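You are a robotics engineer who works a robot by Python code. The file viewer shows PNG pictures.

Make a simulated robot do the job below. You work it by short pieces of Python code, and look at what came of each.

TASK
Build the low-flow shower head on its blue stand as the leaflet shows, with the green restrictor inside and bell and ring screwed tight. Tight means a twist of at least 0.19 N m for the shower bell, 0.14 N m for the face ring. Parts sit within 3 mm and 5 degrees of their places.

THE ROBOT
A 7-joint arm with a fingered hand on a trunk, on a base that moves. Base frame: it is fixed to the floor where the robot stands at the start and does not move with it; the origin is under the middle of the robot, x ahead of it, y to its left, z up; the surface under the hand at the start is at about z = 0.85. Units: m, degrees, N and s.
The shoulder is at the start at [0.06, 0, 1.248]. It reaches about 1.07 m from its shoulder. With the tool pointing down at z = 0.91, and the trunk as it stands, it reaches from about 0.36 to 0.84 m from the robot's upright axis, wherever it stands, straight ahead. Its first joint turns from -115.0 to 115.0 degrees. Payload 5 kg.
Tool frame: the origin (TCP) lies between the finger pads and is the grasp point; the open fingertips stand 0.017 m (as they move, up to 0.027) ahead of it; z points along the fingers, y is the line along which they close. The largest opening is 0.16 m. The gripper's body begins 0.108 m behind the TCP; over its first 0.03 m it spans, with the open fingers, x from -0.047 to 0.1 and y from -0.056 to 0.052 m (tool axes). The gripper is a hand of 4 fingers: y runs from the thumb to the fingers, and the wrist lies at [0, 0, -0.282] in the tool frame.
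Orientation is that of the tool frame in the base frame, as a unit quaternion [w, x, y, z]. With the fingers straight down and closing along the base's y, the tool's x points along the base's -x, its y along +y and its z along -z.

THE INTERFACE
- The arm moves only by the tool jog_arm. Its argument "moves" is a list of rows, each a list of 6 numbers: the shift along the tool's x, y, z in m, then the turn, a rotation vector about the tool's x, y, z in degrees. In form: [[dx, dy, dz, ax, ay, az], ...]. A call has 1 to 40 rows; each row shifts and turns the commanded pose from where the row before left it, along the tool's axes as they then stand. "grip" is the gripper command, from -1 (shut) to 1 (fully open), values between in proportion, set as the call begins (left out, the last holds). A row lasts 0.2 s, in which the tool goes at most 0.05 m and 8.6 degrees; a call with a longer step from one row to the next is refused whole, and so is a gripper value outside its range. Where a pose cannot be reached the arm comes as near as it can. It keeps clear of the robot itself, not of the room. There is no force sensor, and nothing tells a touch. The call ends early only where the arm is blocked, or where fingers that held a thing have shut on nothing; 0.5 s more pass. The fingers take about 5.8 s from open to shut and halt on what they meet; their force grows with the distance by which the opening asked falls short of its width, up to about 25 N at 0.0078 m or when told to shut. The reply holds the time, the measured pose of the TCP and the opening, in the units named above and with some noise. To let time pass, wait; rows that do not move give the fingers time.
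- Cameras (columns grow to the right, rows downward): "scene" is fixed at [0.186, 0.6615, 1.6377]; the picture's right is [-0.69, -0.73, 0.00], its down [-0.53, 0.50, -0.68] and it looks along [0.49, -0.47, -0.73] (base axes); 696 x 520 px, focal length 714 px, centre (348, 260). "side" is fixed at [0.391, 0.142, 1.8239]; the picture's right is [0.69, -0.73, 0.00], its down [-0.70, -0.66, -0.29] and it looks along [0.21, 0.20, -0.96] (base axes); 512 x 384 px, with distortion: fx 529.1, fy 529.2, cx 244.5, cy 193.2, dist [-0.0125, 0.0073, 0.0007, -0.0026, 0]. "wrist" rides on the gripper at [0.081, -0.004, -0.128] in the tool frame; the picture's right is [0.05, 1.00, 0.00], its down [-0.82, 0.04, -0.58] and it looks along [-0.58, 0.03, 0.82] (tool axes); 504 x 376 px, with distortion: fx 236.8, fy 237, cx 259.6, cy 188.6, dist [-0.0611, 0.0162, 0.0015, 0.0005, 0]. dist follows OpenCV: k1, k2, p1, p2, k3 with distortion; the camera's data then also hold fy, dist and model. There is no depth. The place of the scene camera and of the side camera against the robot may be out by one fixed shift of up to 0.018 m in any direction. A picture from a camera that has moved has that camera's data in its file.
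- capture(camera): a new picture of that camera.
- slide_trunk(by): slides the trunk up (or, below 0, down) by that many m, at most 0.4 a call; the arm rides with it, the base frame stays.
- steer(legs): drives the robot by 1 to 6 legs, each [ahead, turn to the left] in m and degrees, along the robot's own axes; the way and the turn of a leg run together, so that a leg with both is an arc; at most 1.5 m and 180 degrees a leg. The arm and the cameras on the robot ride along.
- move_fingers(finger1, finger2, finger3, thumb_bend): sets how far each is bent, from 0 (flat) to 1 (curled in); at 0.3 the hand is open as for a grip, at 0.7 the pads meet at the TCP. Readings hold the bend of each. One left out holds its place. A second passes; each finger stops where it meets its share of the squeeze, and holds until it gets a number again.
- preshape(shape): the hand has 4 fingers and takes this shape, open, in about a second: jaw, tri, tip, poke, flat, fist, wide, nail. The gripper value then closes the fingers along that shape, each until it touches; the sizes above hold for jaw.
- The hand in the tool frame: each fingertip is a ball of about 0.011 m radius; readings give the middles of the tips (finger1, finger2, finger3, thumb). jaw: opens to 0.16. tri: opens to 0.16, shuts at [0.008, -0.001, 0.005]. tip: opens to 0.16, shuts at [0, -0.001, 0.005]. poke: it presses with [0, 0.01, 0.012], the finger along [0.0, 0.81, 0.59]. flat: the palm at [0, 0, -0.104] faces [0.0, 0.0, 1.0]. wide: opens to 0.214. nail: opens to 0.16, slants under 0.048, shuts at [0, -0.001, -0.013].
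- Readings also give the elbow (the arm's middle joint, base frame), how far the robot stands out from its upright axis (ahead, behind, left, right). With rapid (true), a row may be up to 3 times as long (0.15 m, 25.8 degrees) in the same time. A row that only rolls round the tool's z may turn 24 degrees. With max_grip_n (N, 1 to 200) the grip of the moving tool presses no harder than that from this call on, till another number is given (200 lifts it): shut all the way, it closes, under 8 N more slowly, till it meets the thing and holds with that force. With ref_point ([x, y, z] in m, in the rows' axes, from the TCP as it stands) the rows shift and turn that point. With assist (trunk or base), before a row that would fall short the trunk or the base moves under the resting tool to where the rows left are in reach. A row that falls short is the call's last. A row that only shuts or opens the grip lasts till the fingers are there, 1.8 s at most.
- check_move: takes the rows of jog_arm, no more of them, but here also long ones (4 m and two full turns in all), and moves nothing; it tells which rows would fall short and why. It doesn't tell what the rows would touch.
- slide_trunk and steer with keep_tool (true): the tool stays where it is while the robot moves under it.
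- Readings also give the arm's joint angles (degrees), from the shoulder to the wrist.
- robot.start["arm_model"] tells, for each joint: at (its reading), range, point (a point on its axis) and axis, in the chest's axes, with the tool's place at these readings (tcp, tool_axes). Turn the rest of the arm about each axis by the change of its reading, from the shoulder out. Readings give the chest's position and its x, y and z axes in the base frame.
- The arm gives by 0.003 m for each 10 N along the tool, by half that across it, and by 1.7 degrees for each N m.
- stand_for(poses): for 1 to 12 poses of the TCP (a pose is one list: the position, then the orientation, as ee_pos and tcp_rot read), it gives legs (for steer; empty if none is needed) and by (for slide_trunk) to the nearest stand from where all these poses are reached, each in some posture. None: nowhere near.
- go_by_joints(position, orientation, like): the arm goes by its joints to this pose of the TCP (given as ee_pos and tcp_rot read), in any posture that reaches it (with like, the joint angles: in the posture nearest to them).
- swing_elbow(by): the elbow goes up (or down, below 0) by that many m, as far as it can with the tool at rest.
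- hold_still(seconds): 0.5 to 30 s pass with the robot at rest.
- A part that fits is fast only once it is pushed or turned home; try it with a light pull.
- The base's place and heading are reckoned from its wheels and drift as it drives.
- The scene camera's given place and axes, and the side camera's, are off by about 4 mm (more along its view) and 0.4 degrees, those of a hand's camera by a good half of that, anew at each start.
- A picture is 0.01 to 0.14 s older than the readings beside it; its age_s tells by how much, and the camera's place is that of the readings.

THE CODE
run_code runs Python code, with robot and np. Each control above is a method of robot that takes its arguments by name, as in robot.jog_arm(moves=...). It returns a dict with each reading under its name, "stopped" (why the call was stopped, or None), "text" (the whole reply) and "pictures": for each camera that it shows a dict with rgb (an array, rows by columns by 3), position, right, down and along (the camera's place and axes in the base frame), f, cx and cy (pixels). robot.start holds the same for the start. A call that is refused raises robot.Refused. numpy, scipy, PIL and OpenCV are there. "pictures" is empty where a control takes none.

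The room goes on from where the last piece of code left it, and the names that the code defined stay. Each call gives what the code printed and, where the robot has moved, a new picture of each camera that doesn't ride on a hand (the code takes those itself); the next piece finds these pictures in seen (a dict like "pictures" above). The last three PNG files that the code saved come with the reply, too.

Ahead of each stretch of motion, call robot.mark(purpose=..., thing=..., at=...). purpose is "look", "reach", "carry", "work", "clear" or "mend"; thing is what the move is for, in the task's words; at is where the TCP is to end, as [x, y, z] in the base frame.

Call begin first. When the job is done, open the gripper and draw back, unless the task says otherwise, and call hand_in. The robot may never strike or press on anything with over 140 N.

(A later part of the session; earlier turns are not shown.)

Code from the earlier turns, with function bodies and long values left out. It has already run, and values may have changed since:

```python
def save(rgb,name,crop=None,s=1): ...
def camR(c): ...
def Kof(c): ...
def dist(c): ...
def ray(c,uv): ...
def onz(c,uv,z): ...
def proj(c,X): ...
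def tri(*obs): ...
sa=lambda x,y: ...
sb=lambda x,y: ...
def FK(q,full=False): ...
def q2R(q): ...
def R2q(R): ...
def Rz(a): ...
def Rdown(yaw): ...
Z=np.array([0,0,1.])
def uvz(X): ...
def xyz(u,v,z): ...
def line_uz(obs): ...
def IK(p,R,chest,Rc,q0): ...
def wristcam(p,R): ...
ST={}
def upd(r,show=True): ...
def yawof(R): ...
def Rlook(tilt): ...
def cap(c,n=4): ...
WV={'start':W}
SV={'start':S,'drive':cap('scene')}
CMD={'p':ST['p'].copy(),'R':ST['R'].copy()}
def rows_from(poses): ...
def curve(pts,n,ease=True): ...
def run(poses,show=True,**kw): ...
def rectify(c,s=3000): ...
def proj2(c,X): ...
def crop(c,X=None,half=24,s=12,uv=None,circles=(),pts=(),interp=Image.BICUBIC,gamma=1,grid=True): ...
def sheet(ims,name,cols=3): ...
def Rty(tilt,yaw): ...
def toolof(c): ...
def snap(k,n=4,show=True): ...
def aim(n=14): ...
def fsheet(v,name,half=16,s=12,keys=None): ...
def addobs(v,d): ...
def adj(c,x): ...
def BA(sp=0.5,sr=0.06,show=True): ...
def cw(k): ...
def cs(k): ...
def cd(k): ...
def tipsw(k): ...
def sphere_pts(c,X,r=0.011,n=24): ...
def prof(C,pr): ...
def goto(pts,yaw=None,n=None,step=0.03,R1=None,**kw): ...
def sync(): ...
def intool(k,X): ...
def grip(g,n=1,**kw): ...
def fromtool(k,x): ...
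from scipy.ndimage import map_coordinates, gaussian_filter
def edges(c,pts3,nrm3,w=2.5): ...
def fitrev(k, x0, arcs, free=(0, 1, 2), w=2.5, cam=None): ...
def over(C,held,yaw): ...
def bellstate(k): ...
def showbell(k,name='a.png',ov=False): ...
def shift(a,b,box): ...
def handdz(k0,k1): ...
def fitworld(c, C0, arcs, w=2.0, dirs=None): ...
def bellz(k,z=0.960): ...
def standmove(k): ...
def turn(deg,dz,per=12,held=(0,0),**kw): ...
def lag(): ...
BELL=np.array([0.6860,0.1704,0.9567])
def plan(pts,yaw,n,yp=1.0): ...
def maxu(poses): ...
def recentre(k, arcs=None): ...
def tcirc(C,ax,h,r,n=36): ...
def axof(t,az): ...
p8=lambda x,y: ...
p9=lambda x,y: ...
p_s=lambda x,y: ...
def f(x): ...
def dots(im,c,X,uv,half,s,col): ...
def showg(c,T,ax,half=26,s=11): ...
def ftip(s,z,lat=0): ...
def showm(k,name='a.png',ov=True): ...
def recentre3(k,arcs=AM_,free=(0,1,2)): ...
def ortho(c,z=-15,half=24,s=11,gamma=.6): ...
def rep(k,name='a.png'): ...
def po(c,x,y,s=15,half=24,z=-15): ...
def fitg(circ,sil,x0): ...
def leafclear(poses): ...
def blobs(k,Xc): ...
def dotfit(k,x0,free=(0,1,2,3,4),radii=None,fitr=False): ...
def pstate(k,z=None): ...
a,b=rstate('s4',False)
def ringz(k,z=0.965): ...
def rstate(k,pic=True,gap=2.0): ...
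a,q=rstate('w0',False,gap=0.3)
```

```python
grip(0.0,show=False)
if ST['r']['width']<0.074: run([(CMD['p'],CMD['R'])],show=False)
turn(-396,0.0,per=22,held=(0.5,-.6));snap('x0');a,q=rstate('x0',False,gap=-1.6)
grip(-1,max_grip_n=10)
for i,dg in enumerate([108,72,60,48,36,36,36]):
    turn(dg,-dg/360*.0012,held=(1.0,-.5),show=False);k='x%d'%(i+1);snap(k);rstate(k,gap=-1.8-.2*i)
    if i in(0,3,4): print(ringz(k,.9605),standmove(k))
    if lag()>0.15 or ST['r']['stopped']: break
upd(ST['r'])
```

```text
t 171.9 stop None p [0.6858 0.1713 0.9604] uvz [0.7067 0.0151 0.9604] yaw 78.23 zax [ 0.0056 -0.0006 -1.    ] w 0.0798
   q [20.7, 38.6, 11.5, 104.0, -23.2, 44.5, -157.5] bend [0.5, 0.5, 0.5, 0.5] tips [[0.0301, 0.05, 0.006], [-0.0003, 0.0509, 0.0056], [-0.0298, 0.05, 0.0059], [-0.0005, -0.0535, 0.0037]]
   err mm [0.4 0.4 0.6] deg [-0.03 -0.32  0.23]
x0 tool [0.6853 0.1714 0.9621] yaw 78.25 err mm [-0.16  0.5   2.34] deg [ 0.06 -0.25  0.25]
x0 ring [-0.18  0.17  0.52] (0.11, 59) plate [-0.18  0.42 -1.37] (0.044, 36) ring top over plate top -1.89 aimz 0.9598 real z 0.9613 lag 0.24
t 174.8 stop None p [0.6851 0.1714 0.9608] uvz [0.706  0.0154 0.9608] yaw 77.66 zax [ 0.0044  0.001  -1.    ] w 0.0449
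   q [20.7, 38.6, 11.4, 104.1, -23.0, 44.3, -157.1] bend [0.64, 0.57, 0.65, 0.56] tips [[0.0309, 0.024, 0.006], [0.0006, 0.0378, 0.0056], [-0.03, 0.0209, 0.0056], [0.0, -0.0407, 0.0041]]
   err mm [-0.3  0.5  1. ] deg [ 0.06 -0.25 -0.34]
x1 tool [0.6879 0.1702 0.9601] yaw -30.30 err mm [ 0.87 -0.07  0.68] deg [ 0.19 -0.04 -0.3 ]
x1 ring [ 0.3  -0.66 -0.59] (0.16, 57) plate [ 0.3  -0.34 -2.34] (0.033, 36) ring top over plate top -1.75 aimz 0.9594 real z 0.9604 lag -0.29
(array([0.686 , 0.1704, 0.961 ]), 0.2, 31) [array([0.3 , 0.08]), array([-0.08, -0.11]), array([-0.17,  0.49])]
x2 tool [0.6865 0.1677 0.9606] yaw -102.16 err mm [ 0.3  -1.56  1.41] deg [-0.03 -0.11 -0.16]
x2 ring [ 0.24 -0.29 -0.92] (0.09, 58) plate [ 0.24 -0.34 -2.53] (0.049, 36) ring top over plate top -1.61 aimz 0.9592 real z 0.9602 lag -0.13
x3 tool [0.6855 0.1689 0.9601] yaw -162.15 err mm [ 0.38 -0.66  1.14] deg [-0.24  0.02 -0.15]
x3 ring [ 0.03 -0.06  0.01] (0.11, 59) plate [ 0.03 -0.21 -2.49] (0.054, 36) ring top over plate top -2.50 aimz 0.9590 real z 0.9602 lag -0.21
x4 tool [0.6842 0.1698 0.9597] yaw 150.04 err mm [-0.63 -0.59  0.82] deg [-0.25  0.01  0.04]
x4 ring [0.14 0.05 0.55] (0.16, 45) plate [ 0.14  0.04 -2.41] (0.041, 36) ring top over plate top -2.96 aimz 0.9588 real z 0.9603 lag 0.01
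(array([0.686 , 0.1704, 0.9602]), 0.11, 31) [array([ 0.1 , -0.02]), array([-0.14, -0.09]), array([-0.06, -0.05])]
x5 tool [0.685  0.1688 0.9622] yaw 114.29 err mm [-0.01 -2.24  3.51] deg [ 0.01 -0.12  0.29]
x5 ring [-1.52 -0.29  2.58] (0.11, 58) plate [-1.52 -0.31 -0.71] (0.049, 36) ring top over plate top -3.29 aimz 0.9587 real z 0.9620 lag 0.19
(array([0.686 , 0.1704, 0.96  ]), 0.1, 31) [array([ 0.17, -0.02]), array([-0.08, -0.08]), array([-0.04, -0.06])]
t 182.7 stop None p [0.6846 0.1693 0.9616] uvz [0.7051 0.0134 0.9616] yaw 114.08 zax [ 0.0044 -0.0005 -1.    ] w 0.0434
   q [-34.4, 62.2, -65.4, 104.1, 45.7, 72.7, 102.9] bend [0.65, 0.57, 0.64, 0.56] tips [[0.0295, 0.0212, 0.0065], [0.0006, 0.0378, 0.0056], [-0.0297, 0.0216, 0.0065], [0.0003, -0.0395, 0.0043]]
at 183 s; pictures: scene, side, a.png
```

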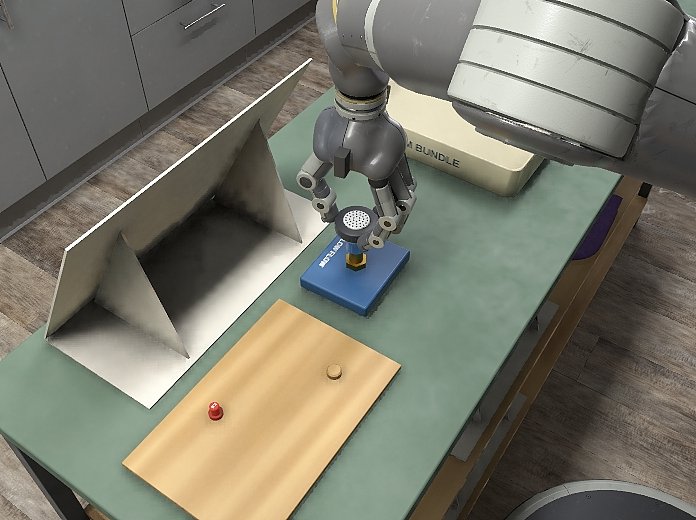

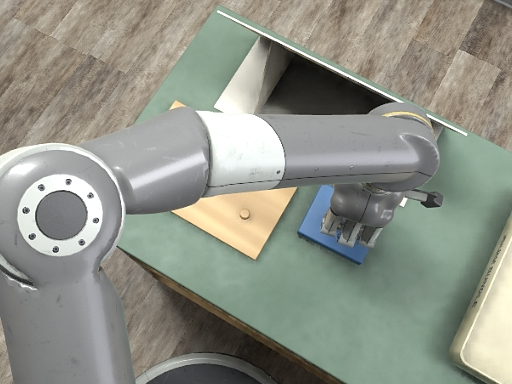

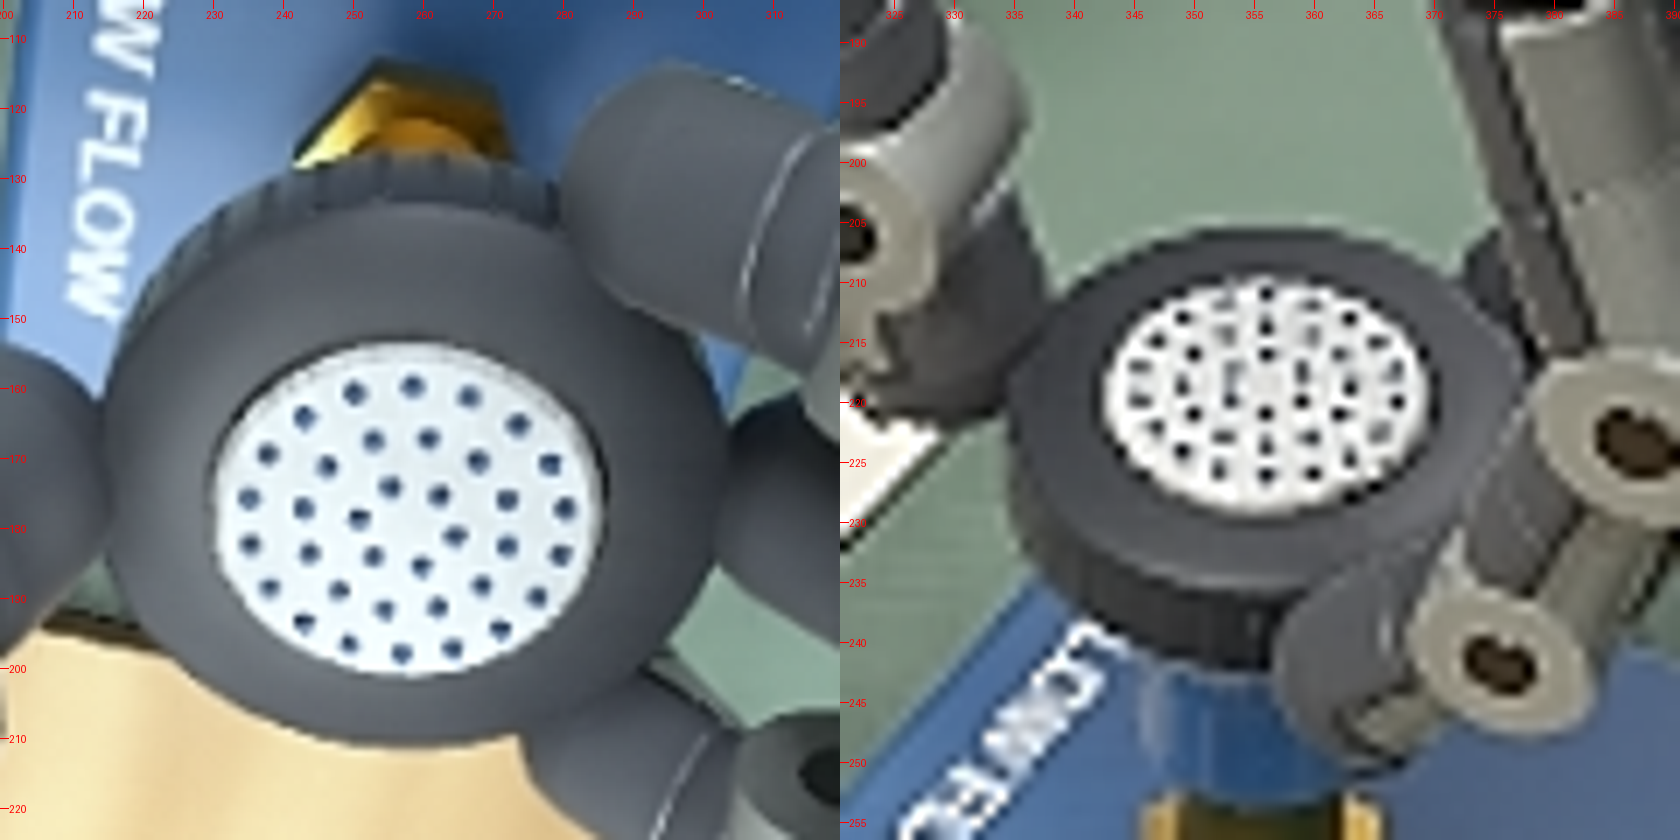

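```python
def knurl(k,gap):
    x,q=rstate(k,False,gap);a=np.radians(np.arange(-40,20,.25))
    X=np.array([fromtool(k,(x[:3]+[29.9*np.cos(t),29.9*np.sin(t),7])*1e-3) for t in a]);uv=proj2(cw(k),X)
    g=map_coordinates(WV[k]['rgb'].astype(float).mean(2),[uv[:,1],uv[:,0]],order=3);g=g-np.polyval(np.polyfit(a,g,3),a)
    z=(g*np.exp(1j*36*a)).mean();print('   knurl phase %.1f amp %.1f'%(np.degrees(np.angle(z))/36,abs(z)))
for k,g in [('x1',-1.8),('x3',-2.5),('x4',-3),('x5',-3.2)]: knurl(k,g)
turn(7,0,per=2.5,held=(-0.5,-.3),max_grip_n=14,show=False);snap('y1');knurl('y1',-3.2)
turn(7,0,per=2.5,held=(-0.5,-.3),show=False);snap('y2');knurl('y2',-3.2);print(ringz('y2',.96),standmove('y2'));upd(ST['r'])
sheet([crop(cw(k),uv=(260,165),half=55,s=5) for k in ['x5','y1','y2']],'a.png')
```

```text
x1 ring [ 0.3  -0.66 -0.59] (0.16, 57) plate [ 0.3  -0.34 -2.34] (0.033, 36) ring top over plate top -1.75 aimz 0.9587 real z 0.9604 lag 0.19
   knurl phase -4.0 amp 4.3
x3 ring [ 0.03 -0.06  0.01] (0.11, 59) plate [ 0.03 -0.21 -2.49] (0.054, 36) ring top over plate top -2.50 aimz 0.9587 real z 0.9602 lag 0.19
   knurl phase -3.6 amp 5.3
x4 ring [0.14 0.05 0.54] (0.2, 45) plate [ 0.14  0.04 -2.41] (0.041, 36) ring top over plate top -2.95 aimz 0.9587 real z 0.9603 lag 0.19
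   knurl phase 4.2 amp 4.6
x5 ring [-1.52 -0.28  2.59] (0.11, 58) plate [-1.52 -0.31 -0.71] (0.049, 36) ring top over plate top -3.30 aimz 0.9587 real z 0.9620 lag 0.19
   knurl phase -2.1 amp 3.2
y1 tool [0.6849 0.1688 0.9622] yaw 107.69 err mm [-0.86 -0.89  3.45] deg [-0.01 -0.23  0.69]
y1 ring [-2.05  0.03  3.03] (0.18, 59) plate [-2.05  0.11 -0.33] (0.043, 36) ring top over plate top -3.36 aimz 0.9587 real z 0.9624 lag 0.63
   knurl phase 0.9 amp 3.0
y2 tool [0.6856 0.1683 0.9626] yaw 100.74 err mm [-0.11 -1.42  3.89] deg [-0.24 -0.18  0.74]
y2 ring [-2.75 -0.16  2.93] (0.15, 53) plate [-2.75  0.05 -0.26] (0.05, 36) ring top over plate top -3.19 aimz 0.9587 real z 0.9624 lag 0.68
   knurl phase 3.7 amp 2.4
(array([0.686 , 0.1704, 0.96  ]), 0.1, 30) [array([0.27, 0.06]), array([-0.1 , -0.09]), array([-0.09,  0.01])]
t 184.7 stop None p [0.685  0.1684 0.9618] uvz [0.7053 0.0125 0.9618] yaw 100.62 zax [ 0.0005 -0.0056 -1.    ] w 0.0438
   q [-35.7, 65.1, -68.5, 103.8, 47.0, 76.4, 114.2] bend [0.67, 0.57, 0.64, 0.56] tips [[0.0299, 0.0184, 0.006], [-0.0003, 0.037, 0.0064], [-0.0295, 0.0229, 0.0055], [0.0003, -0.0395, 0.0043]]
at 185 s; pictures: scene, side, a.png
```

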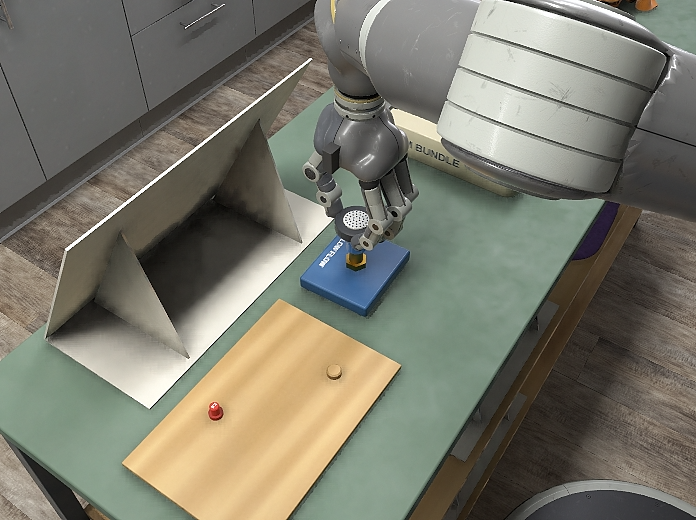

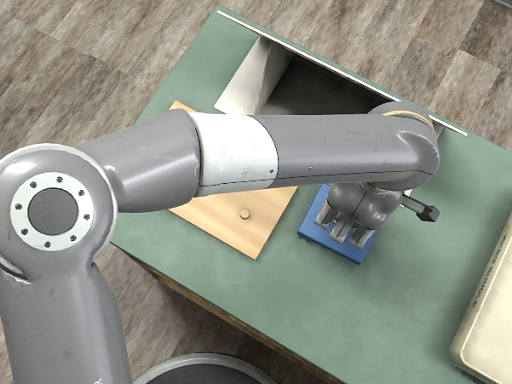

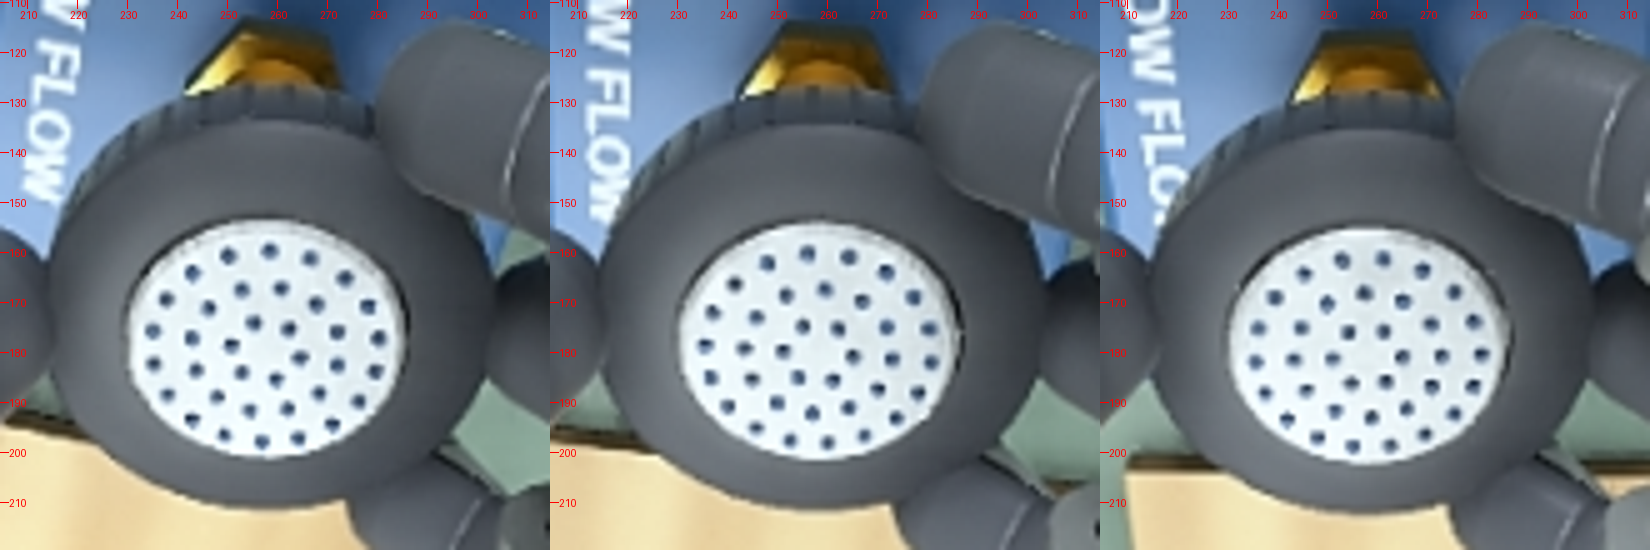

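```python
robot.mark(purpose='clear',thing='face ring',at=[0.63,0.135,1.09])
grip(0.1);snap('z0');knurl('z0',-3.2)
goto([CMD['p']+Z*0.045,[0.67,0.16,1.06],[0.63,0.135,1.09]],n=8,grip=0.6);snap('z1',n=8)
print(standmove('z1'),ringz('z1',.96))
x=dotfit('z0',[-.001,0,-.002]);print(x)
A=SV['look2']['rgb'];B=SV['z1']['rgb']
for n,b in [('red',(204,398,228,424)),('board',(115,452,140,478)),('board2',(386,356,410,380)),('leaf',(138,394,162,416)),('leaftop',(298,52,320,76))]: print(n,shift(SV['look2'],SV['z1'],b))
sheet([crop(cs('z1'),BELL-Z*.03,half=50,s=7,grid=False),crop(cw('z1'),BELL-Z*.03,half=70,s=5,grid=False)],'a.png')
```

```text
t 186.4 stop None p [0.6859 0.1699 0.9614] uvz [0.7065 0.0137 0.9614] yaw 99.98 zax [ 0.0018 -0.0041 -1.    ] w 0.0887
   q [-35.9, 65.3, -68.5, 103.8, 47.2, 76.6, 115.0] bend [0.48, 0.48, 0.48, 0.48] tips [[0.0292, 0.0555, 0.0066], [0.0006, 0.0552, 0.0063], [-0.0301, 0.0553, 0.007], [0.0, -0.0569, 0.0043]]
   err mm [0.2 0.1 2.7] deg [-0.24 -0.1  -0.02]
z0 tool [0.6849 0.1701 0.9611] yaw 100.08 err mm [-0.84  0.35  2.39] deg [-0.22  0.06  0.08]
z0 ring [-0.5  -0.04  2.07] (0.15, 58) plate [-0.5   0.15 -1.17] (0.052, 36) ring top over plate top -3.24 aimz 0.9587 real z 0.9615 lag 0.03
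   knurl phase 2.7 amp 3.2
t 188.5 stop None p [0.6287 0.1353 1.0908] uvz [ 0.6431 -0.0073  1.0908] yaw 99.98 zax [ 0.0015 -0.0013 -1.    ] w 0.128
   q [-44.7, 50.2, -81.5, 112.9, 30.9, 81.9, 113.0] bend [0.38, 0.38, 0.38, 0.38] tips [[0.0298, 0.0745, 0.0059], [-0.0004, 0.0739, 0.0052], [-0.0298, 0.0738, 0.0075], [-0.0004, -0.0767, 0.0029]]
   err mm [-1.3  0.3  0.8] deg [-0.07 -0.09 -0.02]
z1 tool [0.6289 0.1344 1.092 ] yaw 100.03 err mm [-1.1  -0.57  1.96] deg [-0.13 -0.2   0.03]
[array([-0.01, -0.09]), array([ 0.05, -0.08]), array([0.02, 0.22])] (array([0.686 , 0.1704, 0.96  ]), 0.11, 31)
(array([-0.63,  0.16, -0.97,  0.28, -0.32,  4.54,  9.56, 14.58,  0.42, -0.11,  0.07]), 0.048, 36)
red (array([ 0.0336, -0.027 ]), 0.9993512035460591)
board (array([-0.0233, -0.0295]), 0.9999319085245925)
board2 (array([-0.0296, -0.0167]), 0.9982656950575833)
leaf (array([ 0.0039, -0.0051]), 0.9999814973896456)
leaftop (array([-0.0267,  0.0121]), 0.9994265278363165)
at 188 s; pictures: scene, side, a.png
```

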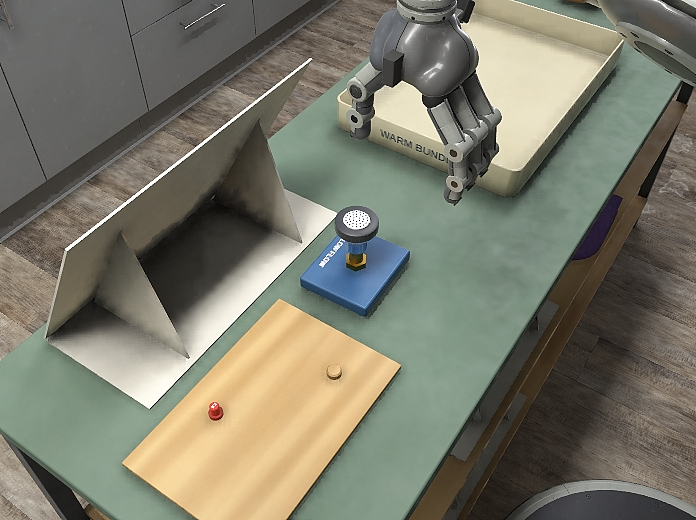

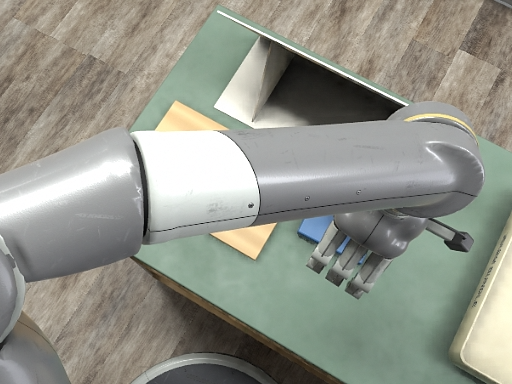

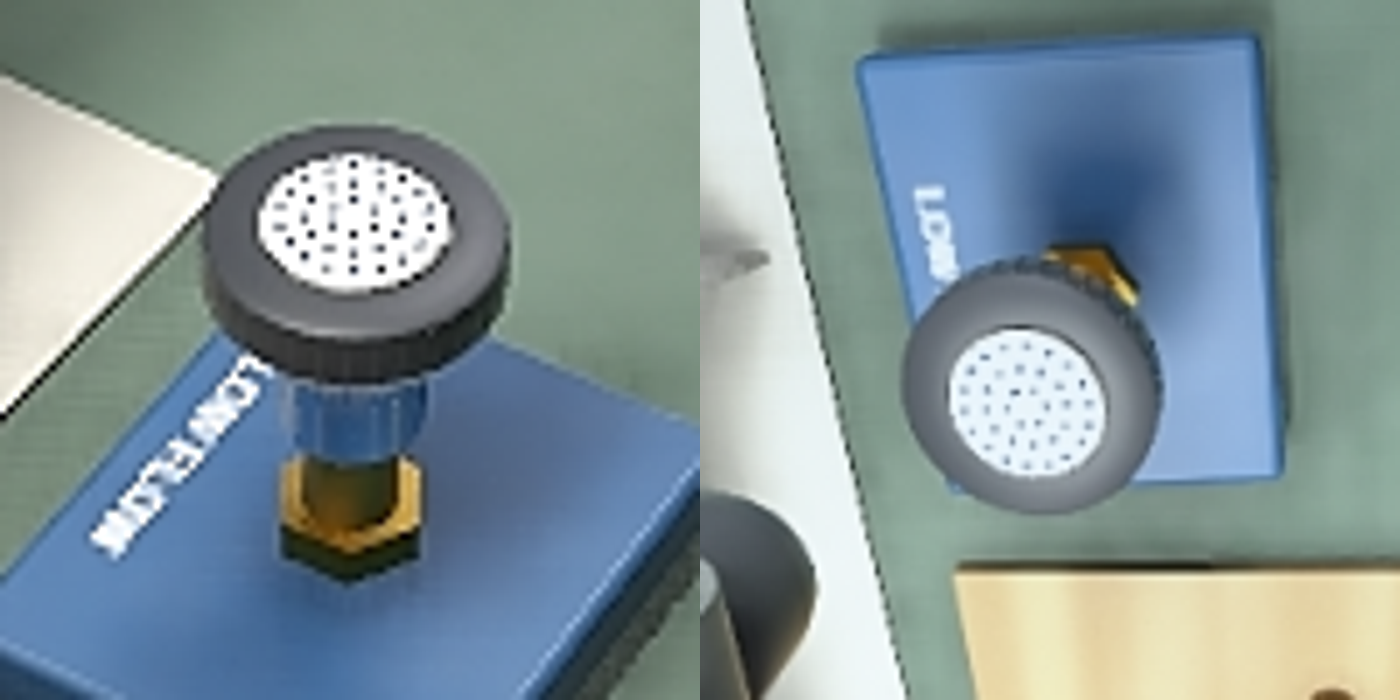

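Request:
hand_in()

```text
Handed in.
```

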